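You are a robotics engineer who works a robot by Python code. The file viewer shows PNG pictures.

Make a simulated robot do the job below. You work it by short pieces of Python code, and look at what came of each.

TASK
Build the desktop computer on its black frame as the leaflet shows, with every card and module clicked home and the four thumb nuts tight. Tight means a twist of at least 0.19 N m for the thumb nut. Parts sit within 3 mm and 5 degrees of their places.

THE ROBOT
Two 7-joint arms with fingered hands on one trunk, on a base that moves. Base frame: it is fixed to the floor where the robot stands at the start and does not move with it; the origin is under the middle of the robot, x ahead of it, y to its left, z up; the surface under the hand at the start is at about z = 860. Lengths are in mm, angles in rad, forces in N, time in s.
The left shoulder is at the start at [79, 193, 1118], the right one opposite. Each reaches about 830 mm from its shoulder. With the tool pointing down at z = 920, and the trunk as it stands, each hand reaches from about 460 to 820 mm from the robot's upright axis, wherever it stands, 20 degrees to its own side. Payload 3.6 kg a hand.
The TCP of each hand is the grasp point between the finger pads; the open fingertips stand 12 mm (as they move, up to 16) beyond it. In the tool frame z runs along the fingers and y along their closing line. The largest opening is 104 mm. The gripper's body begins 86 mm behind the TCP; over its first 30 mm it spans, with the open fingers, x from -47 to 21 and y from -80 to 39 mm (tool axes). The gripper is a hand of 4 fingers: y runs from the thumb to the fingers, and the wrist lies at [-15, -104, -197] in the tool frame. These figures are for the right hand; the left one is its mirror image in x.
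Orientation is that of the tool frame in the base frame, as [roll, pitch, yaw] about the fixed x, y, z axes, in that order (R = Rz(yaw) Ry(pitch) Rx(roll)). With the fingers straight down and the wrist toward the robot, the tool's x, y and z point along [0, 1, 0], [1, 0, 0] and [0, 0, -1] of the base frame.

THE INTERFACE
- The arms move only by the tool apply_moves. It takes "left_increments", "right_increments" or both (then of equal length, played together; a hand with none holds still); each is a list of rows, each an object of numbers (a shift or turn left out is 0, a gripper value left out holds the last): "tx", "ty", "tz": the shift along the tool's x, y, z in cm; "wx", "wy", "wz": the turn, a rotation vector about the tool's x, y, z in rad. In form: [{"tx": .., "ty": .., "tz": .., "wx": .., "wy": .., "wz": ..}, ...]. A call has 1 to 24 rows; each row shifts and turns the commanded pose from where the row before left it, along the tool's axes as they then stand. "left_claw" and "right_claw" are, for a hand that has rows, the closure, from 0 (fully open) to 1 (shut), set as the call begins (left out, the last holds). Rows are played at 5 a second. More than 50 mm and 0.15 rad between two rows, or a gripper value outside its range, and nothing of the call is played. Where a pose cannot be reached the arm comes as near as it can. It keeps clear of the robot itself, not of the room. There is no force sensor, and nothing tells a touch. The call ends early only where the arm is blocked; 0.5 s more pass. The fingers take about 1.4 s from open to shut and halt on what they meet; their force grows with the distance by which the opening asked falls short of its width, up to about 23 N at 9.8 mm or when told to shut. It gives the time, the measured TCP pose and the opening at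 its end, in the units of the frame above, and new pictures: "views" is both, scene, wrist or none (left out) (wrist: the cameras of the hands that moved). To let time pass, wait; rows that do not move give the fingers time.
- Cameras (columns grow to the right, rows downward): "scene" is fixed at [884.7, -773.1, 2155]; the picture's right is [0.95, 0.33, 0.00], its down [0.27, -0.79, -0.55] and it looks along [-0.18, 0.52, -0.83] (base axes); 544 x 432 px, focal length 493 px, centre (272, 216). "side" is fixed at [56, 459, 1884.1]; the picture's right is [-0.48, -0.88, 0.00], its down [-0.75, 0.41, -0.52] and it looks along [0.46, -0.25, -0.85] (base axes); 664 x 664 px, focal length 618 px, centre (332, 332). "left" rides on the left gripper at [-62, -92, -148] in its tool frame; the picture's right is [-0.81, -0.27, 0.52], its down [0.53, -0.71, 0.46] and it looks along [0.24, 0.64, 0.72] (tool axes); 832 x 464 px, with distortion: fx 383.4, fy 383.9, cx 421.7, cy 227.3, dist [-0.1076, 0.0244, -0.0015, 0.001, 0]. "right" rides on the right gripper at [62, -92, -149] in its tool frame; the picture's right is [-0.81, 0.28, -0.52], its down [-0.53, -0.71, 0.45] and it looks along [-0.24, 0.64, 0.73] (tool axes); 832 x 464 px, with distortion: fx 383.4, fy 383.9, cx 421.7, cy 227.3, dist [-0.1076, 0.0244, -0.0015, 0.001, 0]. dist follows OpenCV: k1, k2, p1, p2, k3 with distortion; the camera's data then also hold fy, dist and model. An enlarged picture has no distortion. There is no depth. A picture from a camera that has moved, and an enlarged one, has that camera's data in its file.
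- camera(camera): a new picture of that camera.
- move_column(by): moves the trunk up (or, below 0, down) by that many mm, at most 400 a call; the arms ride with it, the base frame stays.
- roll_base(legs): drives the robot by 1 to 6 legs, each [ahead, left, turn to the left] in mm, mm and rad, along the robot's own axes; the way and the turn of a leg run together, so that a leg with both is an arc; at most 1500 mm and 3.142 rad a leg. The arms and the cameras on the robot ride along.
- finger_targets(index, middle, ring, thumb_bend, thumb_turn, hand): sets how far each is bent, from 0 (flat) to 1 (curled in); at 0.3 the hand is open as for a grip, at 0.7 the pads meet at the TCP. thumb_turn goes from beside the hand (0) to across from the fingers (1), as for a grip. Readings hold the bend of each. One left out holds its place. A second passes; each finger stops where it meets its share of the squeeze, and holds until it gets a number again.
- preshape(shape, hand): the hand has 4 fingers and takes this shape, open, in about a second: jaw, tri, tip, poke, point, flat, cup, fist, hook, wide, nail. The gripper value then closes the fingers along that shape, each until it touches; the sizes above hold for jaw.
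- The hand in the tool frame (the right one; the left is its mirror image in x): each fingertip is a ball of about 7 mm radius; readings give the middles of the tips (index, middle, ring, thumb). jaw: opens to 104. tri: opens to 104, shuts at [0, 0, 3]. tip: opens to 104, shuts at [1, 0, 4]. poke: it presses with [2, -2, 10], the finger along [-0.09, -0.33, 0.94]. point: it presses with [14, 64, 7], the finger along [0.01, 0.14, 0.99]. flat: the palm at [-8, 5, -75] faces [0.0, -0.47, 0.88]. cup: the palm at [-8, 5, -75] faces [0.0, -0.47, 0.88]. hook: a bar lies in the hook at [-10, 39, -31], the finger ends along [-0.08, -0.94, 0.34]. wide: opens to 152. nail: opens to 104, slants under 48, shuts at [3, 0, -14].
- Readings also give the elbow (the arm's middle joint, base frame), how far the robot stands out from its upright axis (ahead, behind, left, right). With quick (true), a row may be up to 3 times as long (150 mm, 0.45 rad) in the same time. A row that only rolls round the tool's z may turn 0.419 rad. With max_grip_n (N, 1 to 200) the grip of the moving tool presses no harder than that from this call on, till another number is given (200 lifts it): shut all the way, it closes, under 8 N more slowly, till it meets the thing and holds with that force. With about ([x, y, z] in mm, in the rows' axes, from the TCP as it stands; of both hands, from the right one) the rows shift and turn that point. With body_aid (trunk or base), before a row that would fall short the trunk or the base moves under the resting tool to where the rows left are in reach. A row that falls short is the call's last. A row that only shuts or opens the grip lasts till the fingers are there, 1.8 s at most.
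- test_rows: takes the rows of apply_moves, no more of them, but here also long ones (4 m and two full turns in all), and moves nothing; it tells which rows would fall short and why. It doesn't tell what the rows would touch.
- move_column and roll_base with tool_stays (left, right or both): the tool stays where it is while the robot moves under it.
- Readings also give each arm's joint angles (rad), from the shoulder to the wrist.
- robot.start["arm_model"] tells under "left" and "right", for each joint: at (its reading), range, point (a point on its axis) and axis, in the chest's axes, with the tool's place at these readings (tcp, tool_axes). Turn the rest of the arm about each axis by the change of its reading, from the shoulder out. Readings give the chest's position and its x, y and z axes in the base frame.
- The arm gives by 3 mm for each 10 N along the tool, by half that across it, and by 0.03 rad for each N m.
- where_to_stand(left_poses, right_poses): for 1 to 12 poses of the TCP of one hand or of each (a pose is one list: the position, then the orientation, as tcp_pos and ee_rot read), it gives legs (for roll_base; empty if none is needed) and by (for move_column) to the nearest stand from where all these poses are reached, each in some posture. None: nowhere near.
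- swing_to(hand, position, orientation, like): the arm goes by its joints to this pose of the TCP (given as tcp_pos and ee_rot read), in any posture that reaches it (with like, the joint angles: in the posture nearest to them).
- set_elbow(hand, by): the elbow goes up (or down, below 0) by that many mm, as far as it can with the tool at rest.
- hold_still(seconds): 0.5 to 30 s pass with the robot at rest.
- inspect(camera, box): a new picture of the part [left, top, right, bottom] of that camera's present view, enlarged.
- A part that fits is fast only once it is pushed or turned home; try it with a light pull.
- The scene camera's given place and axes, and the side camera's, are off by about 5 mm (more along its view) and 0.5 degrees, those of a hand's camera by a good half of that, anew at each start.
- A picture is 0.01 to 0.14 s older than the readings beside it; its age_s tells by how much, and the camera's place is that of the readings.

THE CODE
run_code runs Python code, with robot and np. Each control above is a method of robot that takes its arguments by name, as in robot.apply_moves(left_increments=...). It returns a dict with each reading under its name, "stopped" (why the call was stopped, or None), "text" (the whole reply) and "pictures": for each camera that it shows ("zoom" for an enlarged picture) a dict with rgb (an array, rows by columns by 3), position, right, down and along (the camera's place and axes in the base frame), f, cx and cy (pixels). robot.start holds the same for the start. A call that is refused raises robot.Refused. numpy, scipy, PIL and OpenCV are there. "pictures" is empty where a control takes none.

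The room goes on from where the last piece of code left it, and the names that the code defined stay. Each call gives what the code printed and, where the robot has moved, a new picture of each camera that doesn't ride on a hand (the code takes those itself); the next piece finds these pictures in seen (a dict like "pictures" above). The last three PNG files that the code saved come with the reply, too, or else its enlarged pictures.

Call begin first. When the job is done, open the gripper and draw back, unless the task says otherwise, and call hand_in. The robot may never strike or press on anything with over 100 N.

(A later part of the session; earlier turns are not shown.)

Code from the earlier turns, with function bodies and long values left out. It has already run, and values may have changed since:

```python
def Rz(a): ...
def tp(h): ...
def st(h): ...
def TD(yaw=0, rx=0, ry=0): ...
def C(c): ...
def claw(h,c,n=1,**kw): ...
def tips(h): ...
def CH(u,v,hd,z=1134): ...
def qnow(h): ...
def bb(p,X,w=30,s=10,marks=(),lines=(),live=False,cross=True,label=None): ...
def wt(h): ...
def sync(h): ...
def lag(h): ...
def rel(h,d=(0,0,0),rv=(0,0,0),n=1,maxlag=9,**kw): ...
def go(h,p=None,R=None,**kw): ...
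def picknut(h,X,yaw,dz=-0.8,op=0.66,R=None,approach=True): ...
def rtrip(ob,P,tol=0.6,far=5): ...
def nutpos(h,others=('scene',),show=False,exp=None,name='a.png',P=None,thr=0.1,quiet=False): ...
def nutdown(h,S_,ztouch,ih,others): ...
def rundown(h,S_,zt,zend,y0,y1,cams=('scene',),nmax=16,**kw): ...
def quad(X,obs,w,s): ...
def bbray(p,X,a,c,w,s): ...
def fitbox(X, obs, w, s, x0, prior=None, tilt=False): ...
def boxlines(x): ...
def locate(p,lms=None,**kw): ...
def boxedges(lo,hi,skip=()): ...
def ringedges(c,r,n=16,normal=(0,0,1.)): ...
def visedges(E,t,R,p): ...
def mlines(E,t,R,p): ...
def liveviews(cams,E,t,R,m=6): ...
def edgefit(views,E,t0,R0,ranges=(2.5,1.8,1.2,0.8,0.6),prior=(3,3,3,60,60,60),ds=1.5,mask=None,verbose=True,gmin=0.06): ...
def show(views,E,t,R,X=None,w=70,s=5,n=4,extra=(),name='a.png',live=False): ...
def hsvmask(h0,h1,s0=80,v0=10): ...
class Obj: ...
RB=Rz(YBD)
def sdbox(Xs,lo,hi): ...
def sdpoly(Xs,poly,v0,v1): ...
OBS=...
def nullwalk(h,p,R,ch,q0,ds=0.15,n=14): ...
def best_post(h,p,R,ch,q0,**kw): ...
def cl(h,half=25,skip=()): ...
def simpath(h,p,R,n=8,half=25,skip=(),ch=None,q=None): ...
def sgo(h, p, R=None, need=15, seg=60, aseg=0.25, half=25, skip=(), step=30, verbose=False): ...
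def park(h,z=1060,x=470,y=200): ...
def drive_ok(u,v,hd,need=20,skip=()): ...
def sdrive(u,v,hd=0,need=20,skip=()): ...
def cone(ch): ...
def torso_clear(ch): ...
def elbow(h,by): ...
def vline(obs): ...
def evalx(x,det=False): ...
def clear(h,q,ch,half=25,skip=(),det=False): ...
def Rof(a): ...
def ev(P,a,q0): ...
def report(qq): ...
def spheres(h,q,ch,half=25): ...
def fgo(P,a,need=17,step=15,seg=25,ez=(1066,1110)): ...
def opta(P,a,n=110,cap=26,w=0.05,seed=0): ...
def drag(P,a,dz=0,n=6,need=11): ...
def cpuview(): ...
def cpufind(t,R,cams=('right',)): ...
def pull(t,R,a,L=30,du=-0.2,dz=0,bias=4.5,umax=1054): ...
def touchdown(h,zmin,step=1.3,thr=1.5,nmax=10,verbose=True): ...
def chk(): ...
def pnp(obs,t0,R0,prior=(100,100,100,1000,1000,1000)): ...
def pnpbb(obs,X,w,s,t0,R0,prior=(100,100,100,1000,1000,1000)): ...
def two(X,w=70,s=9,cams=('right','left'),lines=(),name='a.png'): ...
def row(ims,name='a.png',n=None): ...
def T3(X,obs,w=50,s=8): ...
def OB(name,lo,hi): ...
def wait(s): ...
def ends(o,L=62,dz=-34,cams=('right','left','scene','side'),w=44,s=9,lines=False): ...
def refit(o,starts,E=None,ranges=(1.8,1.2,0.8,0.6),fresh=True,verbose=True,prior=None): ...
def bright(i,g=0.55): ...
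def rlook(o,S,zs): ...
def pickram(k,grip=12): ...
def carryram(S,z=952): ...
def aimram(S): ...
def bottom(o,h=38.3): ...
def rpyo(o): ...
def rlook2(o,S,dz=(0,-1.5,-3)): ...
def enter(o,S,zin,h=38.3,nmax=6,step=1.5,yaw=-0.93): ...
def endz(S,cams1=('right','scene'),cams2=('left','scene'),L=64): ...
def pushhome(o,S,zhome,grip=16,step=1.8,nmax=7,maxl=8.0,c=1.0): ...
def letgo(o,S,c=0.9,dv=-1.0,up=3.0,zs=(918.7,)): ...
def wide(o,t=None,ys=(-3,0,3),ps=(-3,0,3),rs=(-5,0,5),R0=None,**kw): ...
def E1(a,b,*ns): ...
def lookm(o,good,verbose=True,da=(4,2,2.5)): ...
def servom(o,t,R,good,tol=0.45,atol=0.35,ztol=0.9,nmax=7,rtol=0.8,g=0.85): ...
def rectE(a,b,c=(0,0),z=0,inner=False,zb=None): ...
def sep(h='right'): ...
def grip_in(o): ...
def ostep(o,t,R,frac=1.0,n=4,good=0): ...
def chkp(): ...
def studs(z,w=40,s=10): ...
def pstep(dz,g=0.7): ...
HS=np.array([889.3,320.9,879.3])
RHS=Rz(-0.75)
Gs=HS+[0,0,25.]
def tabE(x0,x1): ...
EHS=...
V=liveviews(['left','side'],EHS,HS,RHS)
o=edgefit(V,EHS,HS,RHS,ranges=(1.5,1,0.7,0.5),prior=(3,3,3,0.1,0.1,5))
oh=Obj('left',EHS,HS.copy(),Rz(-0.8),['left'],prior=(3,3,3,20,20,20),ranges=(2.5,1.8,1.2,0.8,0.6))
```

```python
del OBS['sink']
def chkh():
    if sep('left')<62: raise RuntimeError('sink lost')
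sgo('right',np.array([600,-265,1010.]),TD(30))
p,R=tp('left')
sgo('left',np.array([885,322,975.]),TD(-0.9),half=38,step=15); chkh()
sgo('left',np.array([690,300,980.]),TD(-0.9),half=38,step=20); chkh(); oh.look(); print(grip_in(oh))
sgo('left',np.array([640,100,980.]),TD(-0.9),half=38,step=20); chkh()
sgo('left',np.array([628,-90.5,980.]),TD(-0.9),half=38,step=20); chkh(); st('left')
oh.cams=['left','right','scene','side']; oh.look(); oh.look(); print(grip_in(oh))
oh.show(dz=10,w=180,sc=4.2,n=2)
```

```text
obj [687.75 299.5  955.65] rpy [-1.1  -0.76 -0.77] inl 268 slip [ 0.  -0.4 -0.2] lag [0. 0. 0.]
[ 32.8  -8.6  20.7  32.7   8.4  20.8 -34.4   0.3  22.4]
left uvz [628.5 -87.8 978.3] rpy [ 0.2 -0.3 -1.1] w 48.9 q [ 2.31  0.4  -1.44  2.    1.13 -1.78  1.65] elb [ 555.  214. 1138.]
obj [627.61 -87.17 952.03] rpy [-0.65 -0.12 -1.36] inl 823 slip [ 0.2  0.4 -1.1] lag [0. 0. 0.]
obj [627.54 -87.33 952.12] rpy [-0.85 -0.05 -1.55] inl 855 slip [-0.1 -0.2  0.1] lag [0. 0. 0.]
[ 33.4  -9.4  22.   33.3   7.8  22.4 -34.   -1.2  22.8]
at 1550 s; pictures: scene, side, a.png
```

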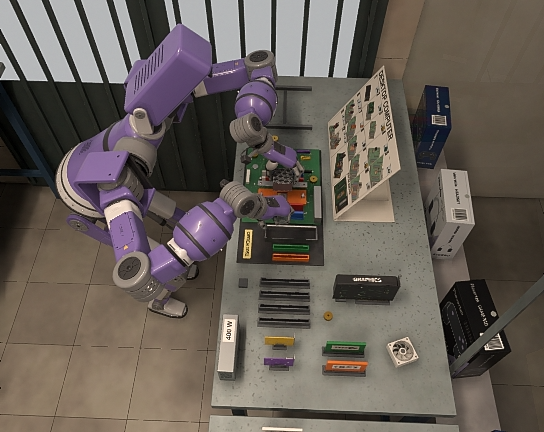

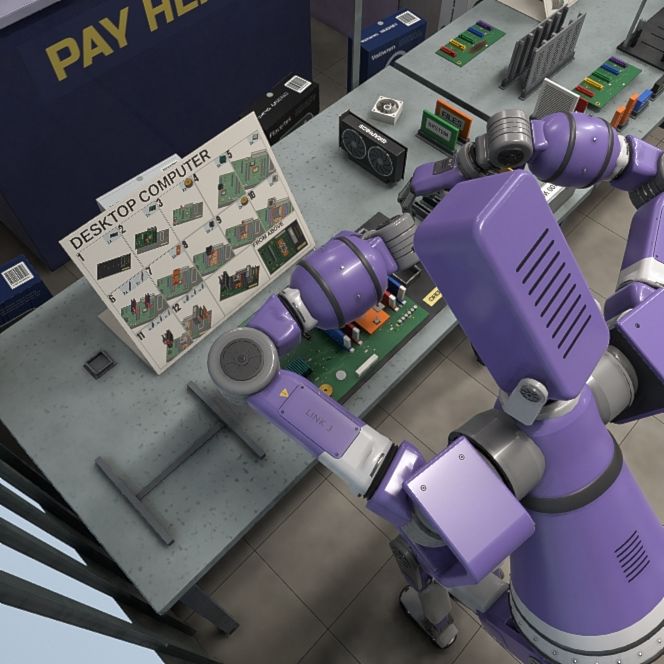

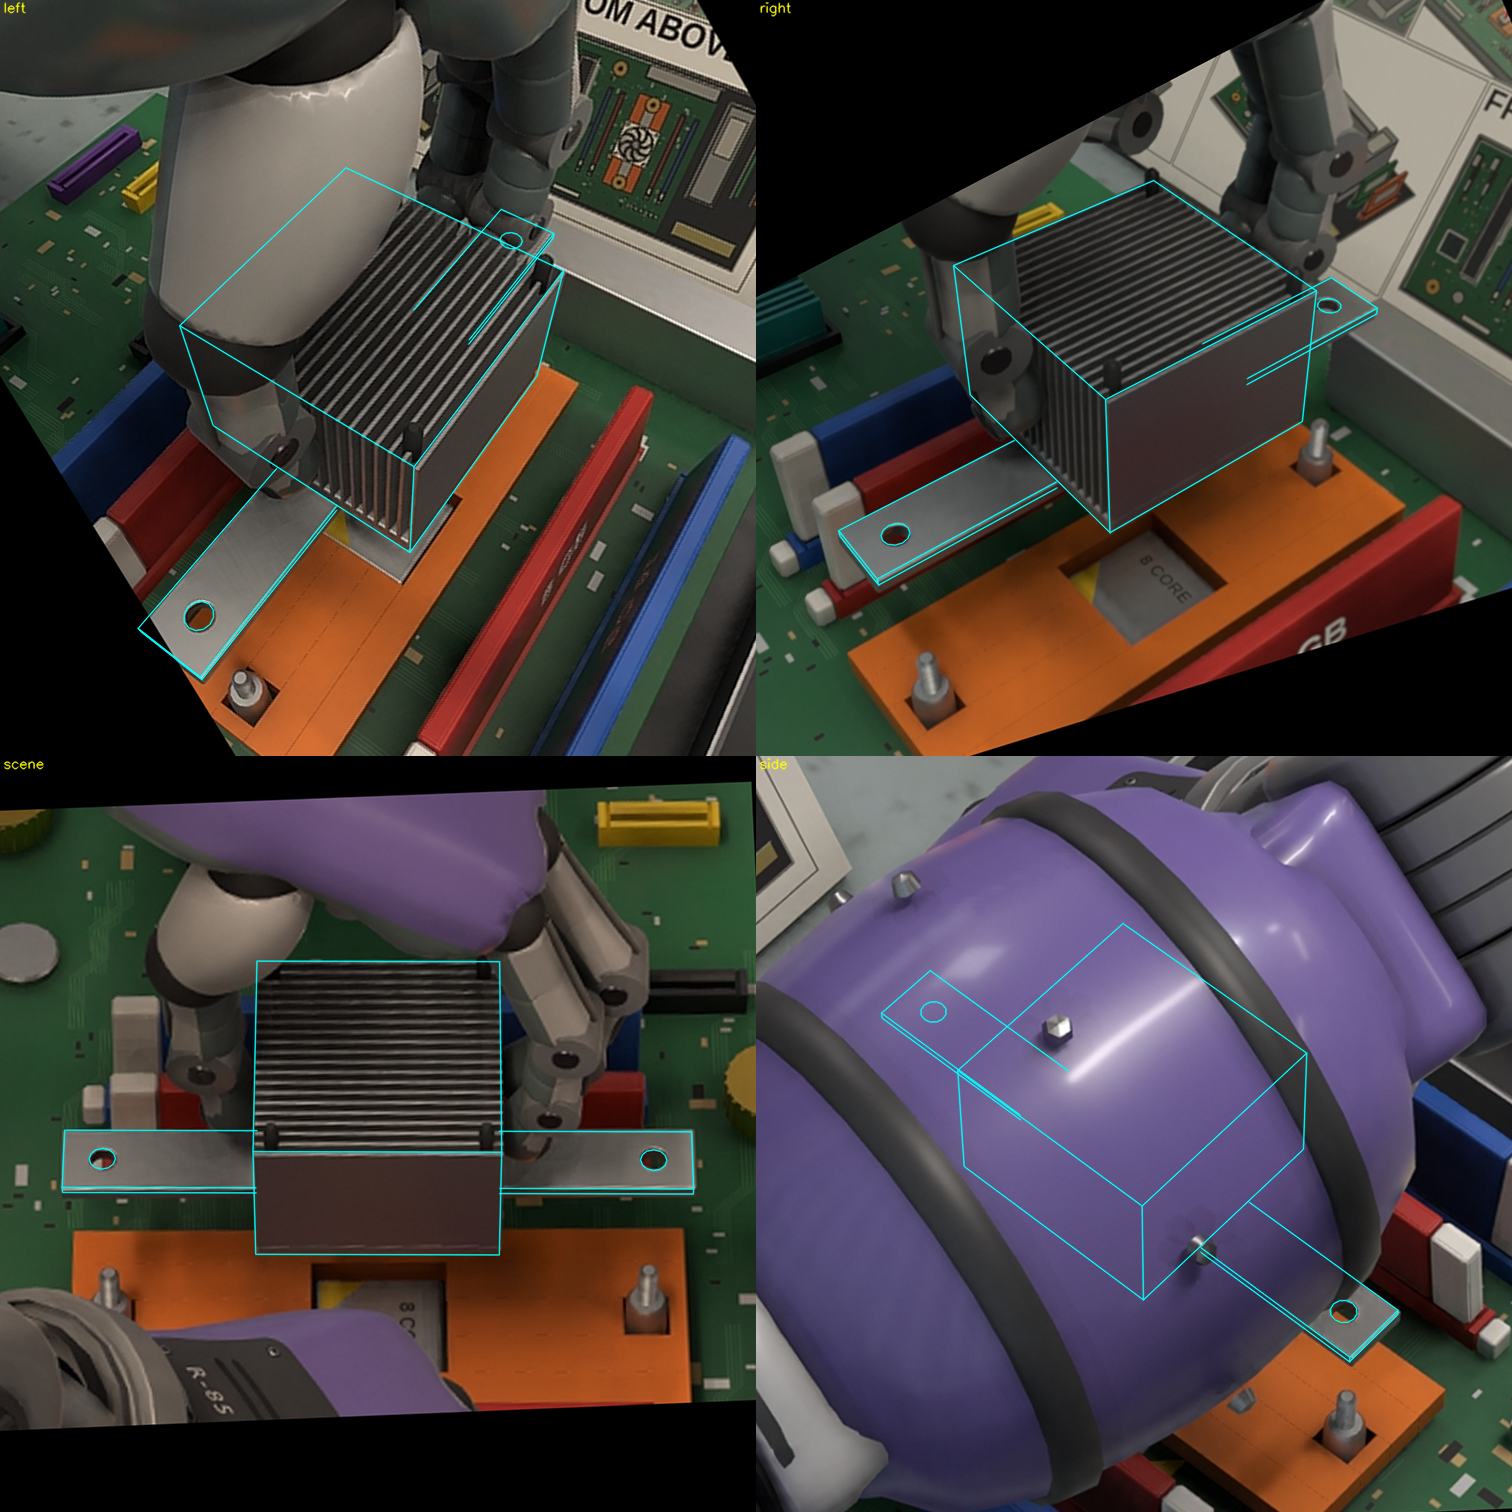

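```python
sgo('right',np.array([585,-305,1000.]),TD(32))
HC=np.array([627.65,-90.45,930.])
oh.ranges=(2,1.4,1,0.7,0.5)
oh.servo(HC,RB,tol=1.0,atol=0.7,nmax=3); chkh()
HC[2]=916.2
oh.servo(HC,RB,tol=0.5,atol=0.35,ztol=0.8,nmax=6); chkh()
studs(913,w=30,s=13)
```

```text
Traceback (most recent call last):
  File "code216", line 4, in <module>
    oh.servo(HC,RB,tol=1.0,atol=0.7,nmax=3); chkh()
    ~~~~~~~~^^^^^^^^^^^^^^^^^^^^^^^^^^^^^^^
  File "code80", line 28, in servo
    if np.linalg.norm(d)>maxstep: raise RuntimeError('far')
                                  ^^^^^^^^^^^^^^^^^^^^^^^^^
RuntimeError: far
at 1551 s; pictures: scene, side
```

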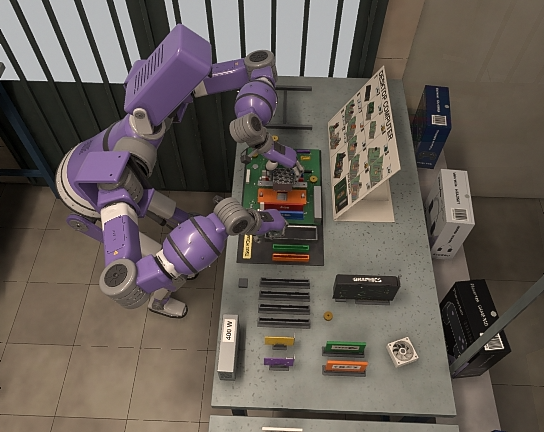

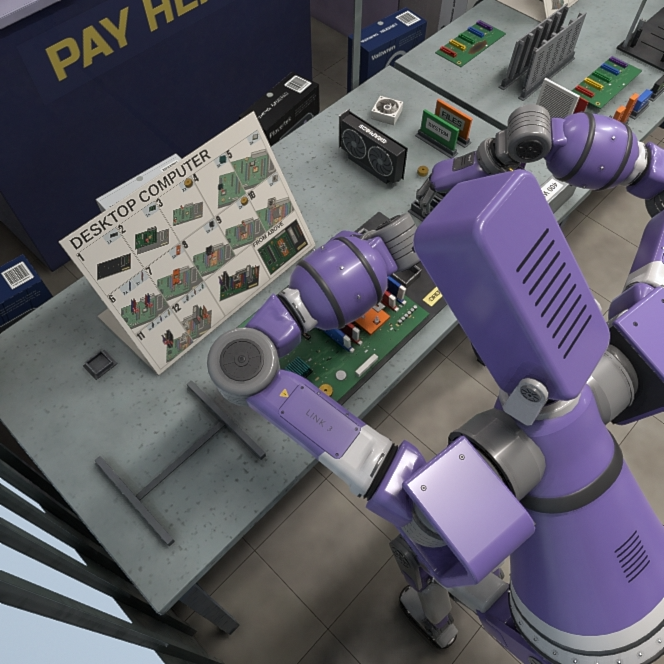

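```python
ostep(oh,HC*[1,1,0]+[0,0,928],RB,n=5); chkh()
HC[2]=916.2
oh.servo(HC,RB,tol=0.5,atol=0.35,ztol=0.8,nmax=6); chkh()
studs(913,w=30,s=13)
```

```text
obj [628.65 -91.01 928.92] rpy [ 0.27 -0.11 -0.92] inl 804 slip [-0.   0.2 -0.2] lag [1.1 0.4 1.5]
   grip [ 33.5  -8.5  22.6  33.4   8.8  22.9 -33.9  -0.2  23.5] 67.3
obj [627.8  -90.81 916.74] rpy [ 0.02  0.43 -0.73] inl 779 slip [0.3 0.  0.2] lag [ 0.8 -1.6  1.8]
obj [628.12 -91.03 915.98] rpy [-0.14  0.04 -0.85] inl 805 slip [-0.2 -0.1 -0.1] lag [ 0.9 -1.2  0.4]
obj [627.32 -90.19 915.75] rpy [-0.02 -0.12 -1.01] inl 888 slip [ 0.1  0.1 -0.3] lag [ 1.1 -1.4  2.5]
at 1554 s; pictures: scene, side, a.png
```

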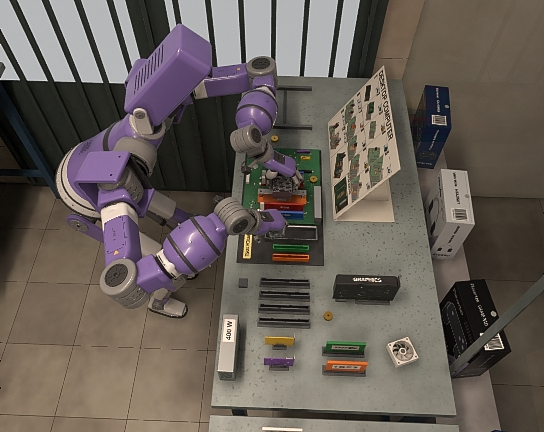

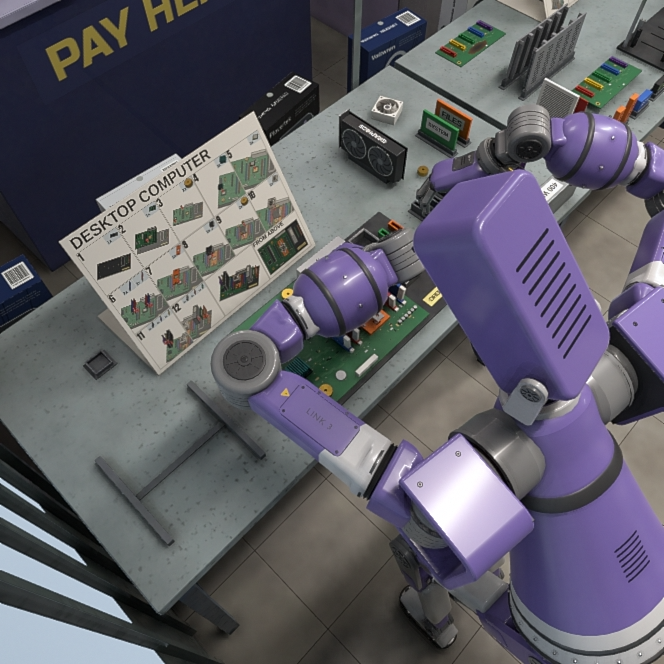

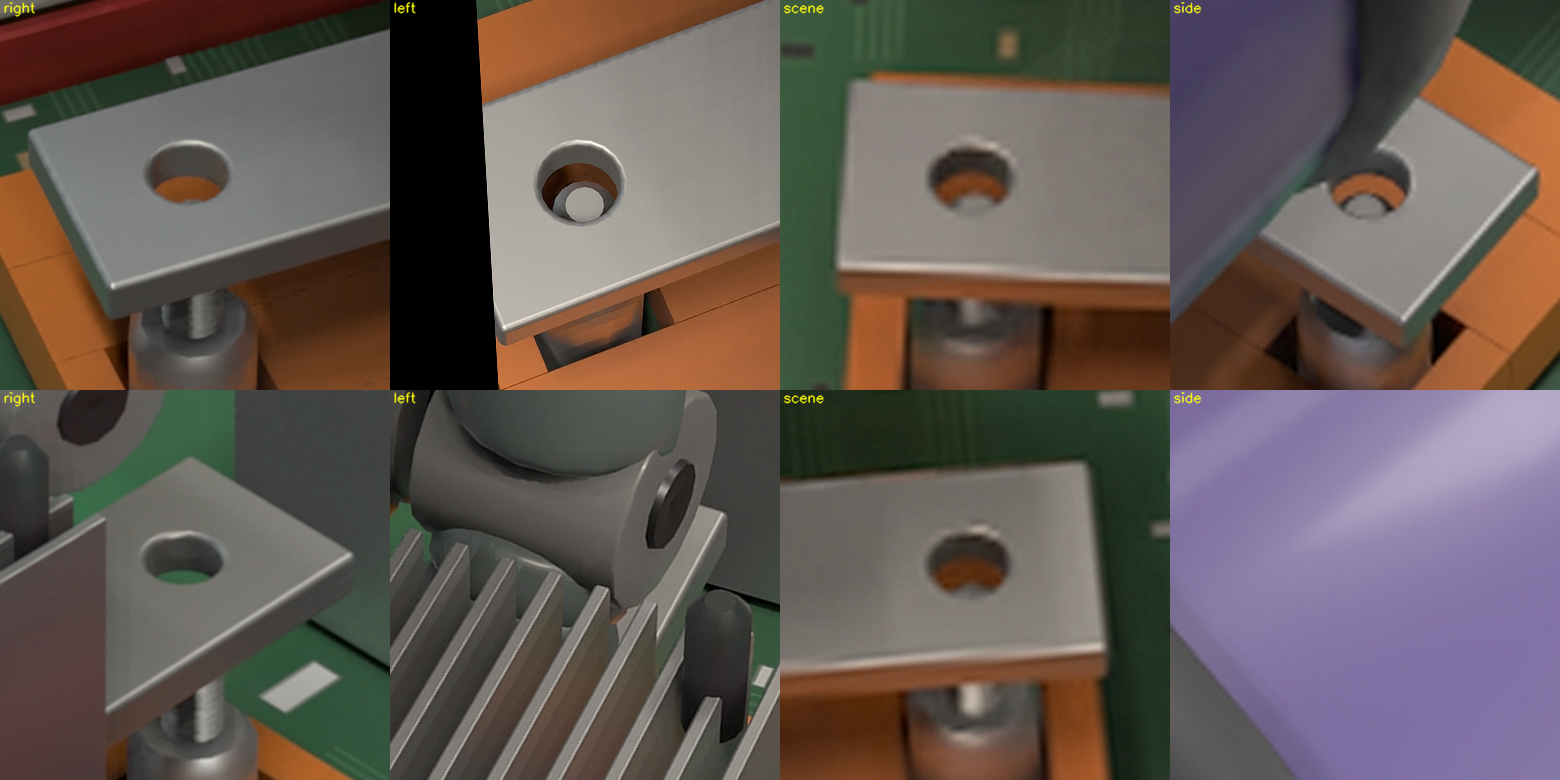

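```python
HC=np.array([627.7,-90.6,0.])
def hstep(o,C_,dz,g=0.6,yaw=-1.05,L=66):
    e=C_-o.t; a=rpyo(o)
    o.move(np.array([g*e[0],g*e[1],dz]),rv=np.radians([-0.4*a[0],-0.4*a[1],g*(yaw-a[2])]),n=2); o.look()
    a=rpyo(o); ye=np.radians(a[2]-yaw)*L; e=o.t-C_
    print('    near dv %.1f far dv %.1f du %.1f'%(e[1]-ye,e[1]+ye,e[0]))
sync('left')
for i in range(4):
    hstep(oh,HC,-1.5); chkh()
    if lag('left')[2]>2.3: break
studs(911,w=30,s=13)
```

```text
obj [627.44 -90.31 914.97] rpy [-0.23 -0.06 -1.12] inl 835 slip [-0.1 -0.1  0.3] lag [-1.4  1.2  0. ]
    near dv 0.4 far dv 0.2 du -0.3
obj [628.08 -90.1  912.42] rpy [-0.01 -0.06 -1.26] inl 784 slip [ 0.1 -0.  -0.3] lag [-1.6  2.2 -1.6]
    near dv 0.7 far dv 0.3 du 0.4
obj [627.47 -89.99 910.91] rpy [-0.13  0.11 -1.16] inl 891 slip [ 0.  -0.1 -0.2] lag [-1.   1.  -0.7]
    near dv 0.7 far dv 0.5 du -0.2
obj [627.7  -90.91 909.97] rpy [ 0.1  -0.11 -1.33] inl 782 slip [0.1 0.1 0.2] lag [-1.7  0.4 -1.1]
    near dv 0.0 far dv -0.6 du 0.0
at 1557 s; pictures: scene, side, a.png
```

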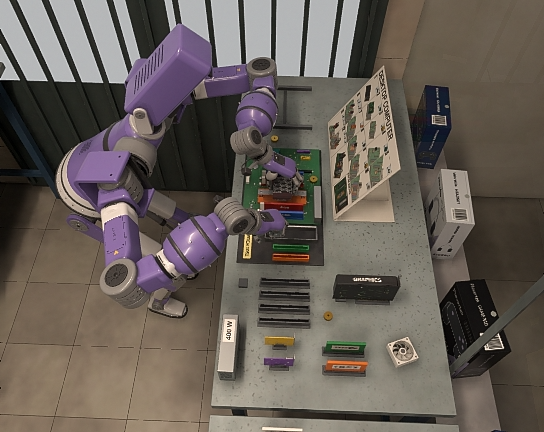

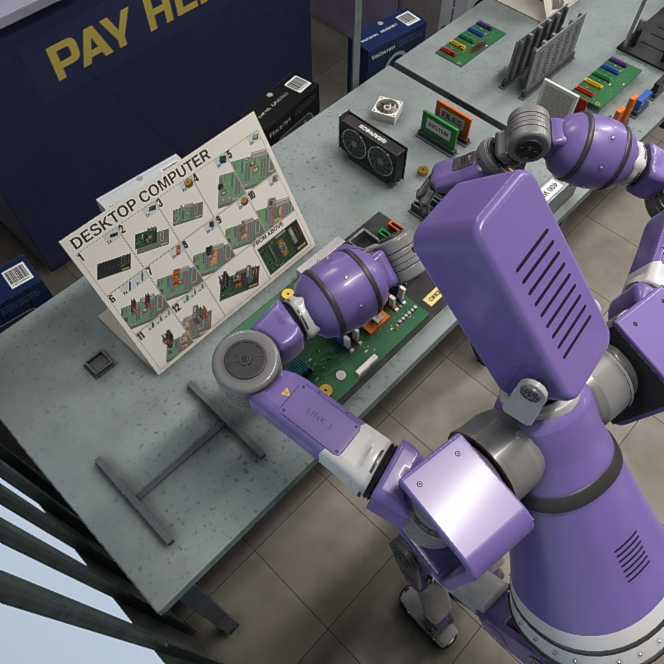

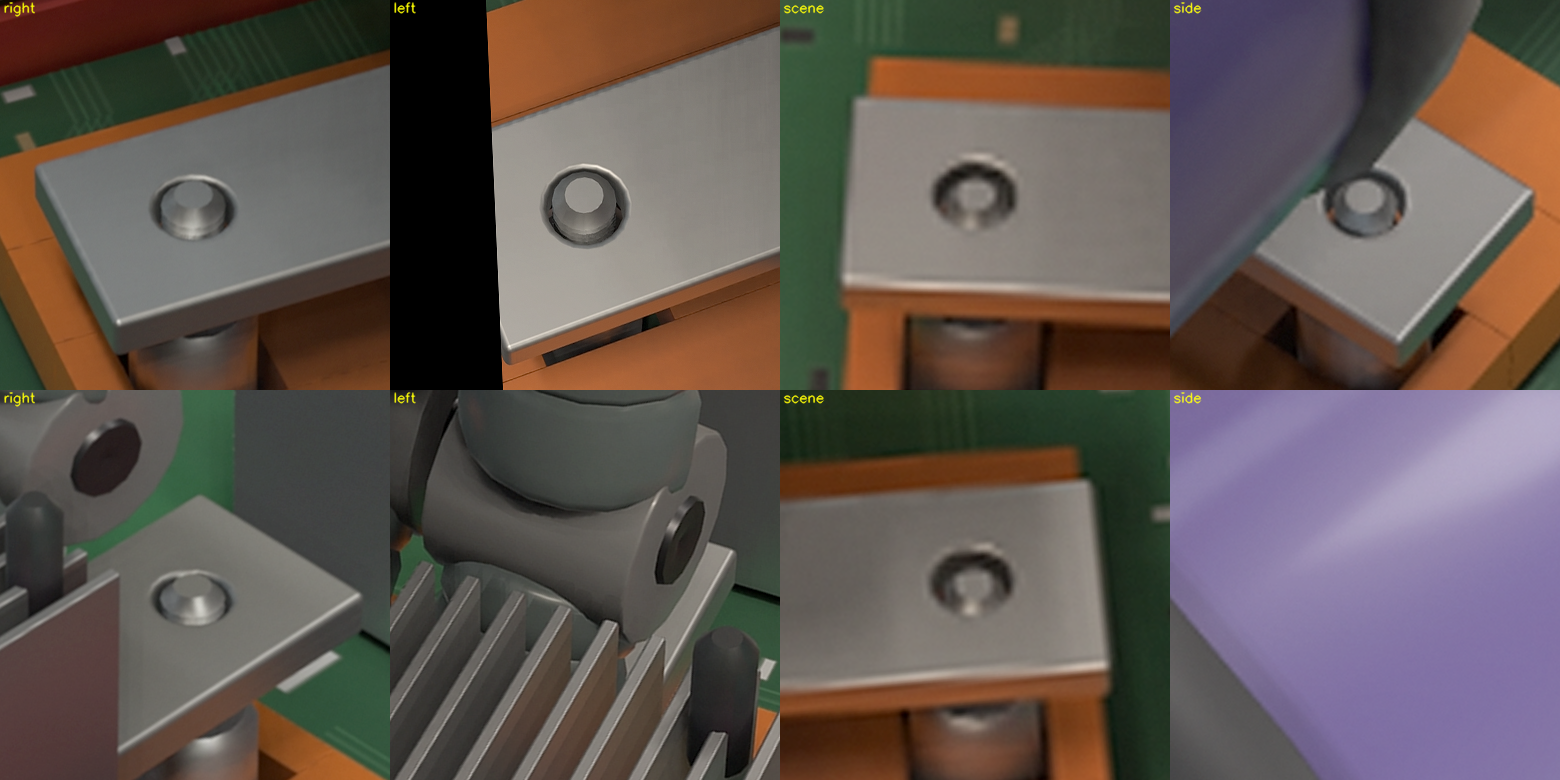

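```python
for i in range(7):
    hstep(oh,HC,-2.0,g=0.35,yaw=-1.2); chkh()
    if lag('left')[2]>2.0: break
studs(904,w=36,s=11)
```

```text
obj [627.76 -91.09 908.17] rpy [ 0.22 -0.05 -1.26] inl 794 slip [-0.2  0.   0.2] lag [ 0.2  0.1 -1.1]
    near dv -0.4 far dv -0.6 du 0.1
obj [627.97 -91.24 905.55] rpy [ 0.13  0.06 -1.19] inl 721 slip [ 0.1 -0.2 -0.3] lag [-0.  -0.2 -0.8]
    near dv -0.7 far dv -0.6 du 0.3
obj [628.21 -91.38 903.48] rpy [ 0.08  0.01 -1.31] inl 763 slip [ 0.   0.1 -0.1] lag [ 0.2 -1.  -1.2]
    near dv -0.7 far dv -0.9 du 0.5
obj [627.51 -91.17 903.02] rpy [-0.16  0.02 -1.25] inl 856 slip [-0.1  0.4  0.3] lag [-0.2  0.  -0.4]
    near dv -0.5 far dv -0.6 du -0.2
obj [627.55 -91.1  903.19] rpy [-0.19 -0.14 -1.19] inl 842 slip [ 0.1 -0.1  0.3] lag [-0.3 -0.2  1.4]
    near dv -0.5 far dv -0.5 du -0.2
obj [627.61 -91.17 903.17] rpy [-0.24 -0.11 -1.18] inl 824 slip [-0.1  0.2  0.2] lag [-0.5 -0.3  3.3]
    near dv -0.6 far dv -0.5 du -0.1
at 1561 s; pictures: scene, side, a.png
```

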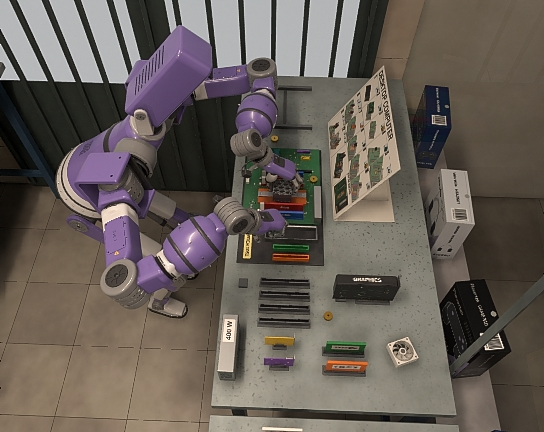

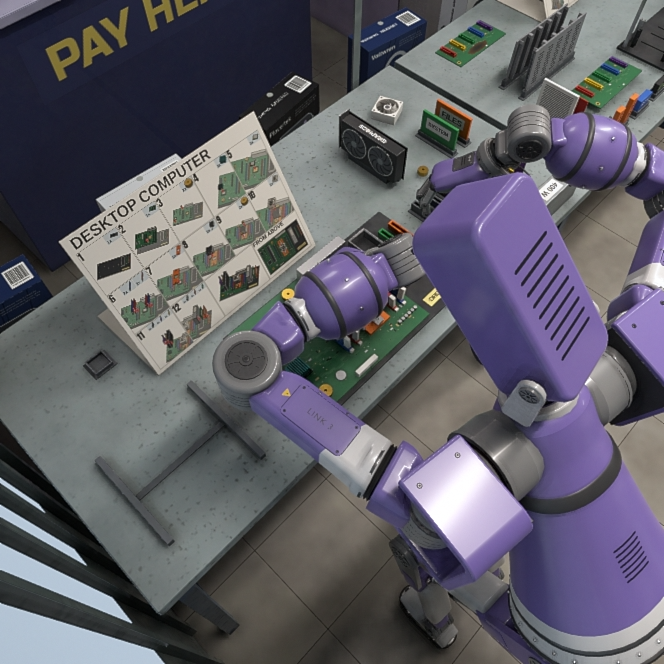

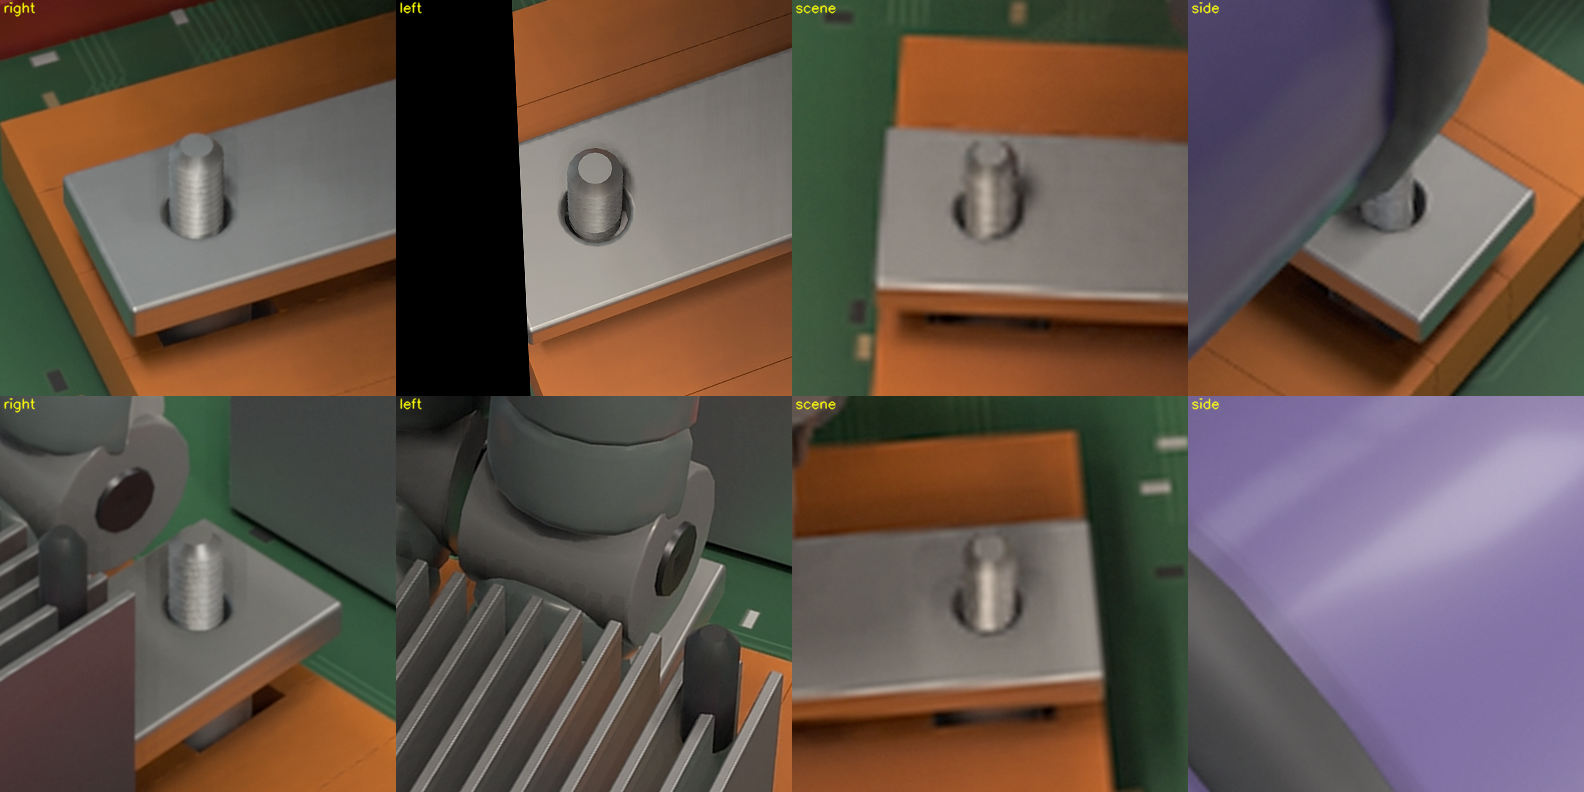

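```python
rel('left',(0,0,3.5),n=2); claw('left',0.3,n=4); print(tips('left')[[0,1,3]])
rel('left',(0,0,15),n=3); rel('left',(0,0,35),n=3)
sgo('left',np.array([610,40,1010.]),TD(-10),half=38)
oh.cams=['right','scene','side','left']
refit(oh,[(np.array([627.6,-90.8,903.1]),RB)])
HSF=oh.t.copy(); RHSF=oh.R.copy()
def OBR(name,c,R,half):
    c=np.array(c,float); half=np.array(half,float); OBS[name]=lambda Xs,c=c,R=R,half=half: sdbox((Xs-c)@R,-half,half)
OBR('hsink',HSF+[0,0,19.7+3],RB,(28.8,28.8,22.7))
oh.show(dz=10,w=180,sc=4.2,n=2)
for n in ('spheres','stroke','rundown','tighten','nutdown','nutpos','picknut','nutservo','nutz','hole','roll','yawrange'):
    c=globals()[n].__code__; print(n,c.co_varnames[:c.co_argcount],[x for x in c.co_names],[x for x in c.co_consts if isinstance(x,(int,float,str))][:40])
```

```text
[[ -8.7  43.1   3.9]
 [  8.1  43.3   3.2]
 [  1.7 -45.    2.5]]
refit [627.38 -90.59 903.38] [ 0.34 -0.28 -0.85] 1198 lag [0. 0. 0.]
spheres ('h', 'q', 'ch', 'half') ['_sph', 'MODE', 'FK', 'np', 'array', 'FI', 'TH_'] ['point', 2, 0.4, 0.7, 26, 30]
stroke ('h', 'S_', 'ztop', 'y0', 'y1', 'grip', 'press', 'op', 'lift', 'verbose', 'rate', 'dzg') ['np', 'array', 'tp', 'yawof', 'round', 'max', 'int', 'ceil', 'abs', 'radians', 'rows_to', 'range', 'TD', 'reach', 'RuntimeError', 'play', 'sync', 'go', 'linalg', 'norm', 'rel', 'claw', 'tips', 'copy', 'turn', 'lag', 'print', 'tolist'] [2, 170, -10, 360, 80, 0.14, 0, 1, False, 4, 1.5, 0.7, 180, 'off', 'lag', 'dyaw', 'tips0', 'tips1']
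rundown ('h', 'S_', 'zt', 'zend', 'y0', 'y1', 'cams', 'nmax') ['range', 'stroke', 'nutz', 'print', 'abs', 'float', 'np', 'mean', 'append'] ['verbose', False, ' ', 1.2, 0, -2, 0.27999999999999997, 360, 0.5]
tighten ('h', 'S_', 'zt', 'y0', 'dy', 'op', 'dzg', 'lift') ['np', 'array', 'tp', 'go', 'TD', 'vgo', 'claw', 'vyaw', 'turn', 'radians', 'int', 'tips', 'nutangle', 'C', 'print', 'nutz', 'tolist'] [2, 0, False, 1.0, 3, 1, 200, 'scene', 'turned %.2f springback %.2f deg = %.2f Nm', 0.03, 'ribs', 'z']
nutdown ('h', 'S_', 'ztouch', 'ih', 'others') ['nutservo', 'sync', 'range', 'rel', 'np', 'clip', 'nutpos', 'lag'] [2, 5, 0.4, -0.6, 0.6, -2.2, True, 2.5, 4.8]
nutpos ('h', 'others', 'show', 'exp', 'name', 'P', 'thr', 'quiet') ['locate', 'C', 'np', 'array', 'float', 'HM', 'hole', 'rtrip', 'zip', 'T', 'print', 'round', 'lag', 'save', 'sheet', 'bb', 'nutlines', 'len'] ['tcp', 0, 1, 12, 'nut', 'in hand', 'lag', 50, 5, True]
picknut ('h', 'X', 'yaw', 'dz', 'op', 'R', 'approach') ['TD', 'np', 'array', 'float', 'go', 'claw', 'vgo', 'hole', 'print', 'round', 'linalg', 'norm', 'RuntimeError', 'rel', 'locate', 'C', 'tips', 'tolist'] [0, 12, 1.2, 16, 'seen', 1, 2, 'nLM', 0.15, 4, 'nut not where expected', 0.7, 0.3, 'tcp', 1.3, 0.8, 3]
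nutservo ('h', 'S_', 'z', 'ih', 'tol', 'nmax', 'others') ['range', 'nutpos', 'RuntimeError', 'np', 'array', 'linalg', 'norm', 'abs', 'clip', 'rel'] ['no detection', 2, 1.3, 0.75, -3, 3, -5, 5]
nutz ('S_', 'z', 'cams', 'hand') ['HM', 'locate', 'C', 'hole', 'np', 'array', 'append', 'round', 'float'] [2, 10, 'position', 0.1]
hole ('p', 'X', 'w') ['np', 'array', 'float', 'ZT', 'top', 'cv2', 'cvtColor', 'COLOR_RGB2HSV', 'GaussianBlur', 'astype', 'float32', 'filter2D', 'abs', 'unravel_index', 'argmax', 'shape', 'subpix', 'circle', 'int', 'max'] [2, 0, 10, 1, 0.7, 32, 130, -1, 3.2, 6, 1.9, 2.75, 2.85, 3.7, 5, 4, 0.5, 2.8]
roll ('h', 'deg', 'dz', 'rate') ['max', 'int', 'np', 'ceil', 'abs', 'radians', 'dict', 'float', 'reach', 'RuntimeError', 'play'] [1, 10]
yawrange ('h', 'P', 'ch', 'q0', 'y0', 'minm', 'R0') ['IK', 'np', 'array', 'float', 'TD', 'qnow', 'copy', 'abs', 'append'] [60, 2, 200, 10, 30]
at 1568 s; pictures: scene, side, a.png
```

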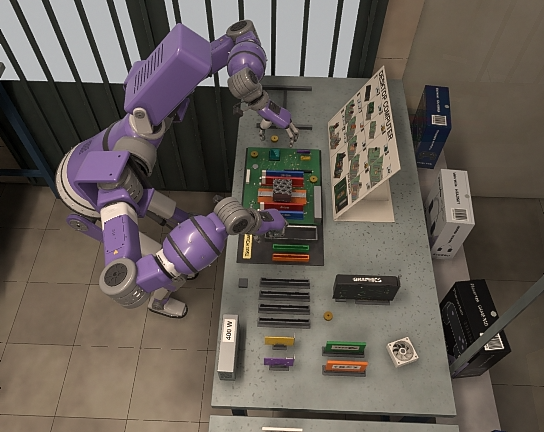

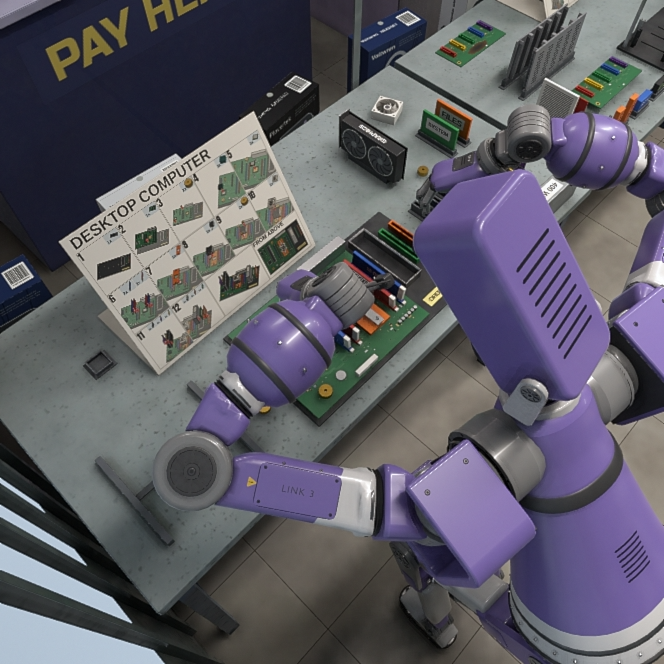

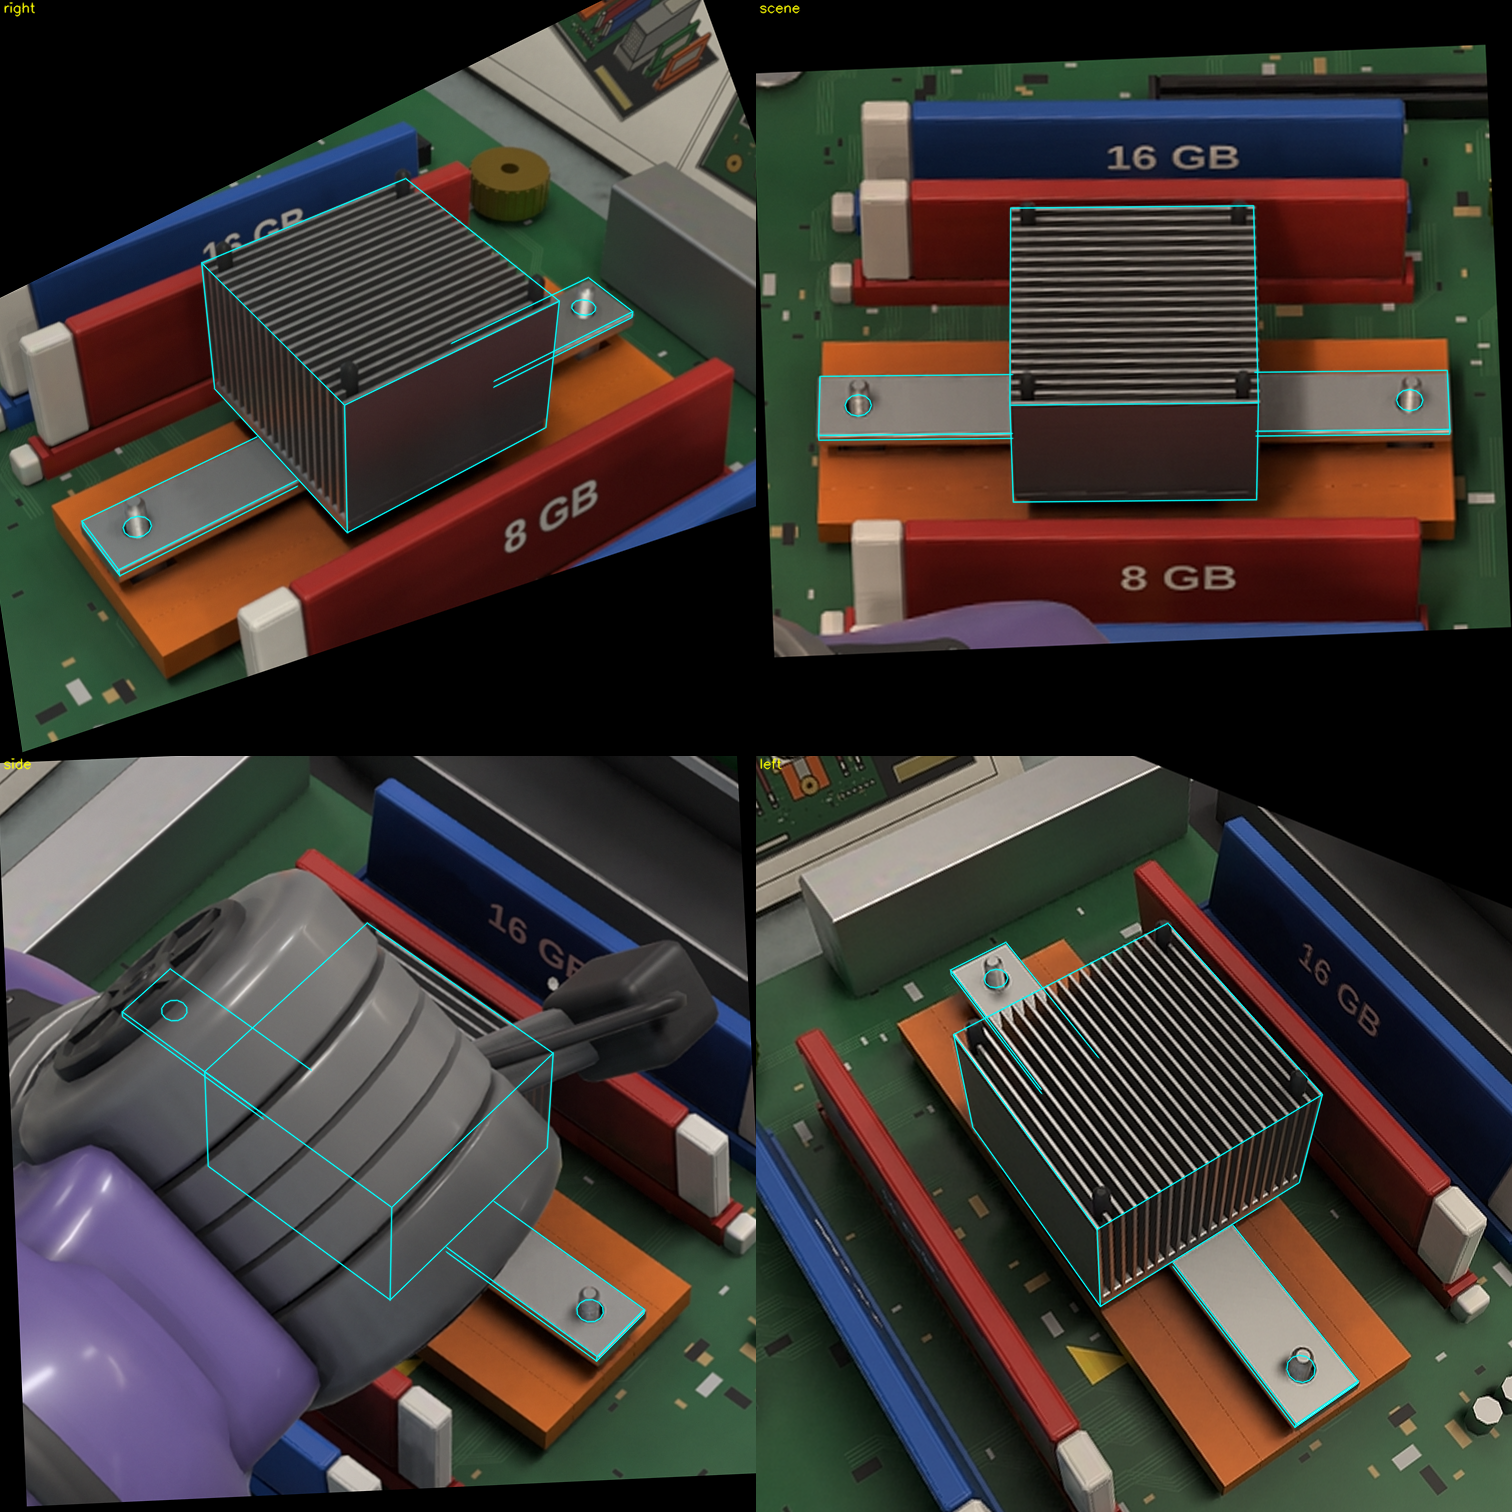

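```python
claw('left',0.68,n=4,max_grip_n=200)
sgo('left',np.array([640,-40,985.]),TD(0))
pr=locate(C('right')); psc=C('scene'); pl=locate(C('left')); Pt,Rt=pl['tcp']; print(Pt,tp('left')[0],tips('left'))
Xk=Pt+[0,0,25]
row([bright(bb(p,Xk,140,5.5,live=True,label=p['cam'],cross=False),0.75) for p in (pr,psc)])
```

```text
[641.479 -38.527 983.929] [642.127 -38.513 984.6  ] [[ -9.7  24.    4.2]
 [  9.7  23.9   4.1]
 [ 25.   -7.2 -55.5]
 [  0.5 -25.1   3.1]]
at 1572 s; pictures: scene, side, a.png
```

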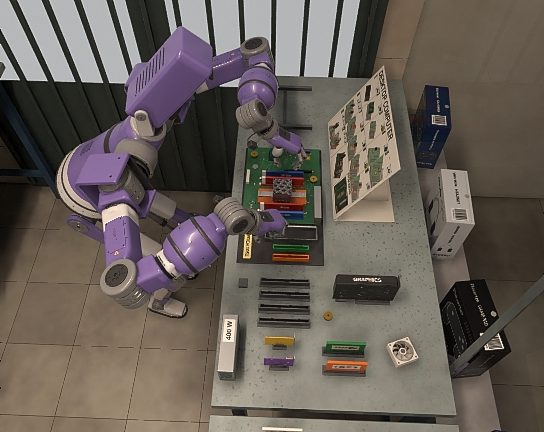

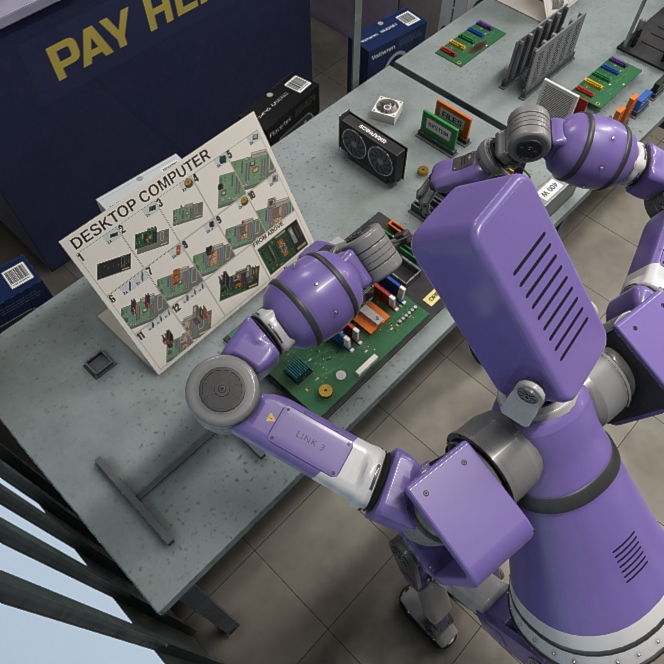

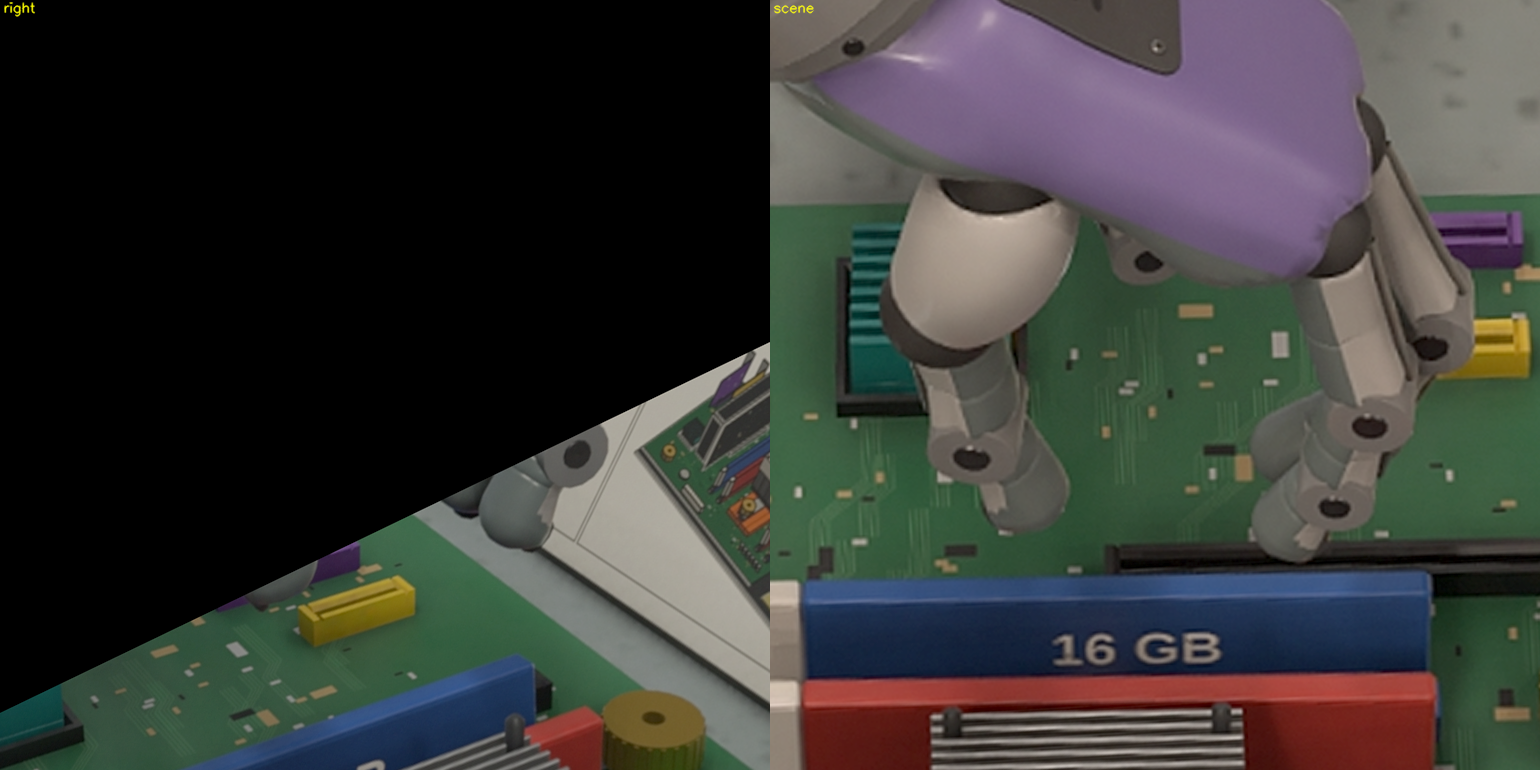

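```python
sgo('right',np.array([610,-290,1080.]),TD(30))
pr=locate(C('right')); psc=C('scene'); pl=locate(C('left')); Pt,Rt=pl['tcp']
row([bright(bb(p,Xk,140,5.5,live=True,label=p['cam'],cross=False),0.75) for p in (pr,psc)])
```

```text
at 1574 s; pictures: scene, side, a.png
```

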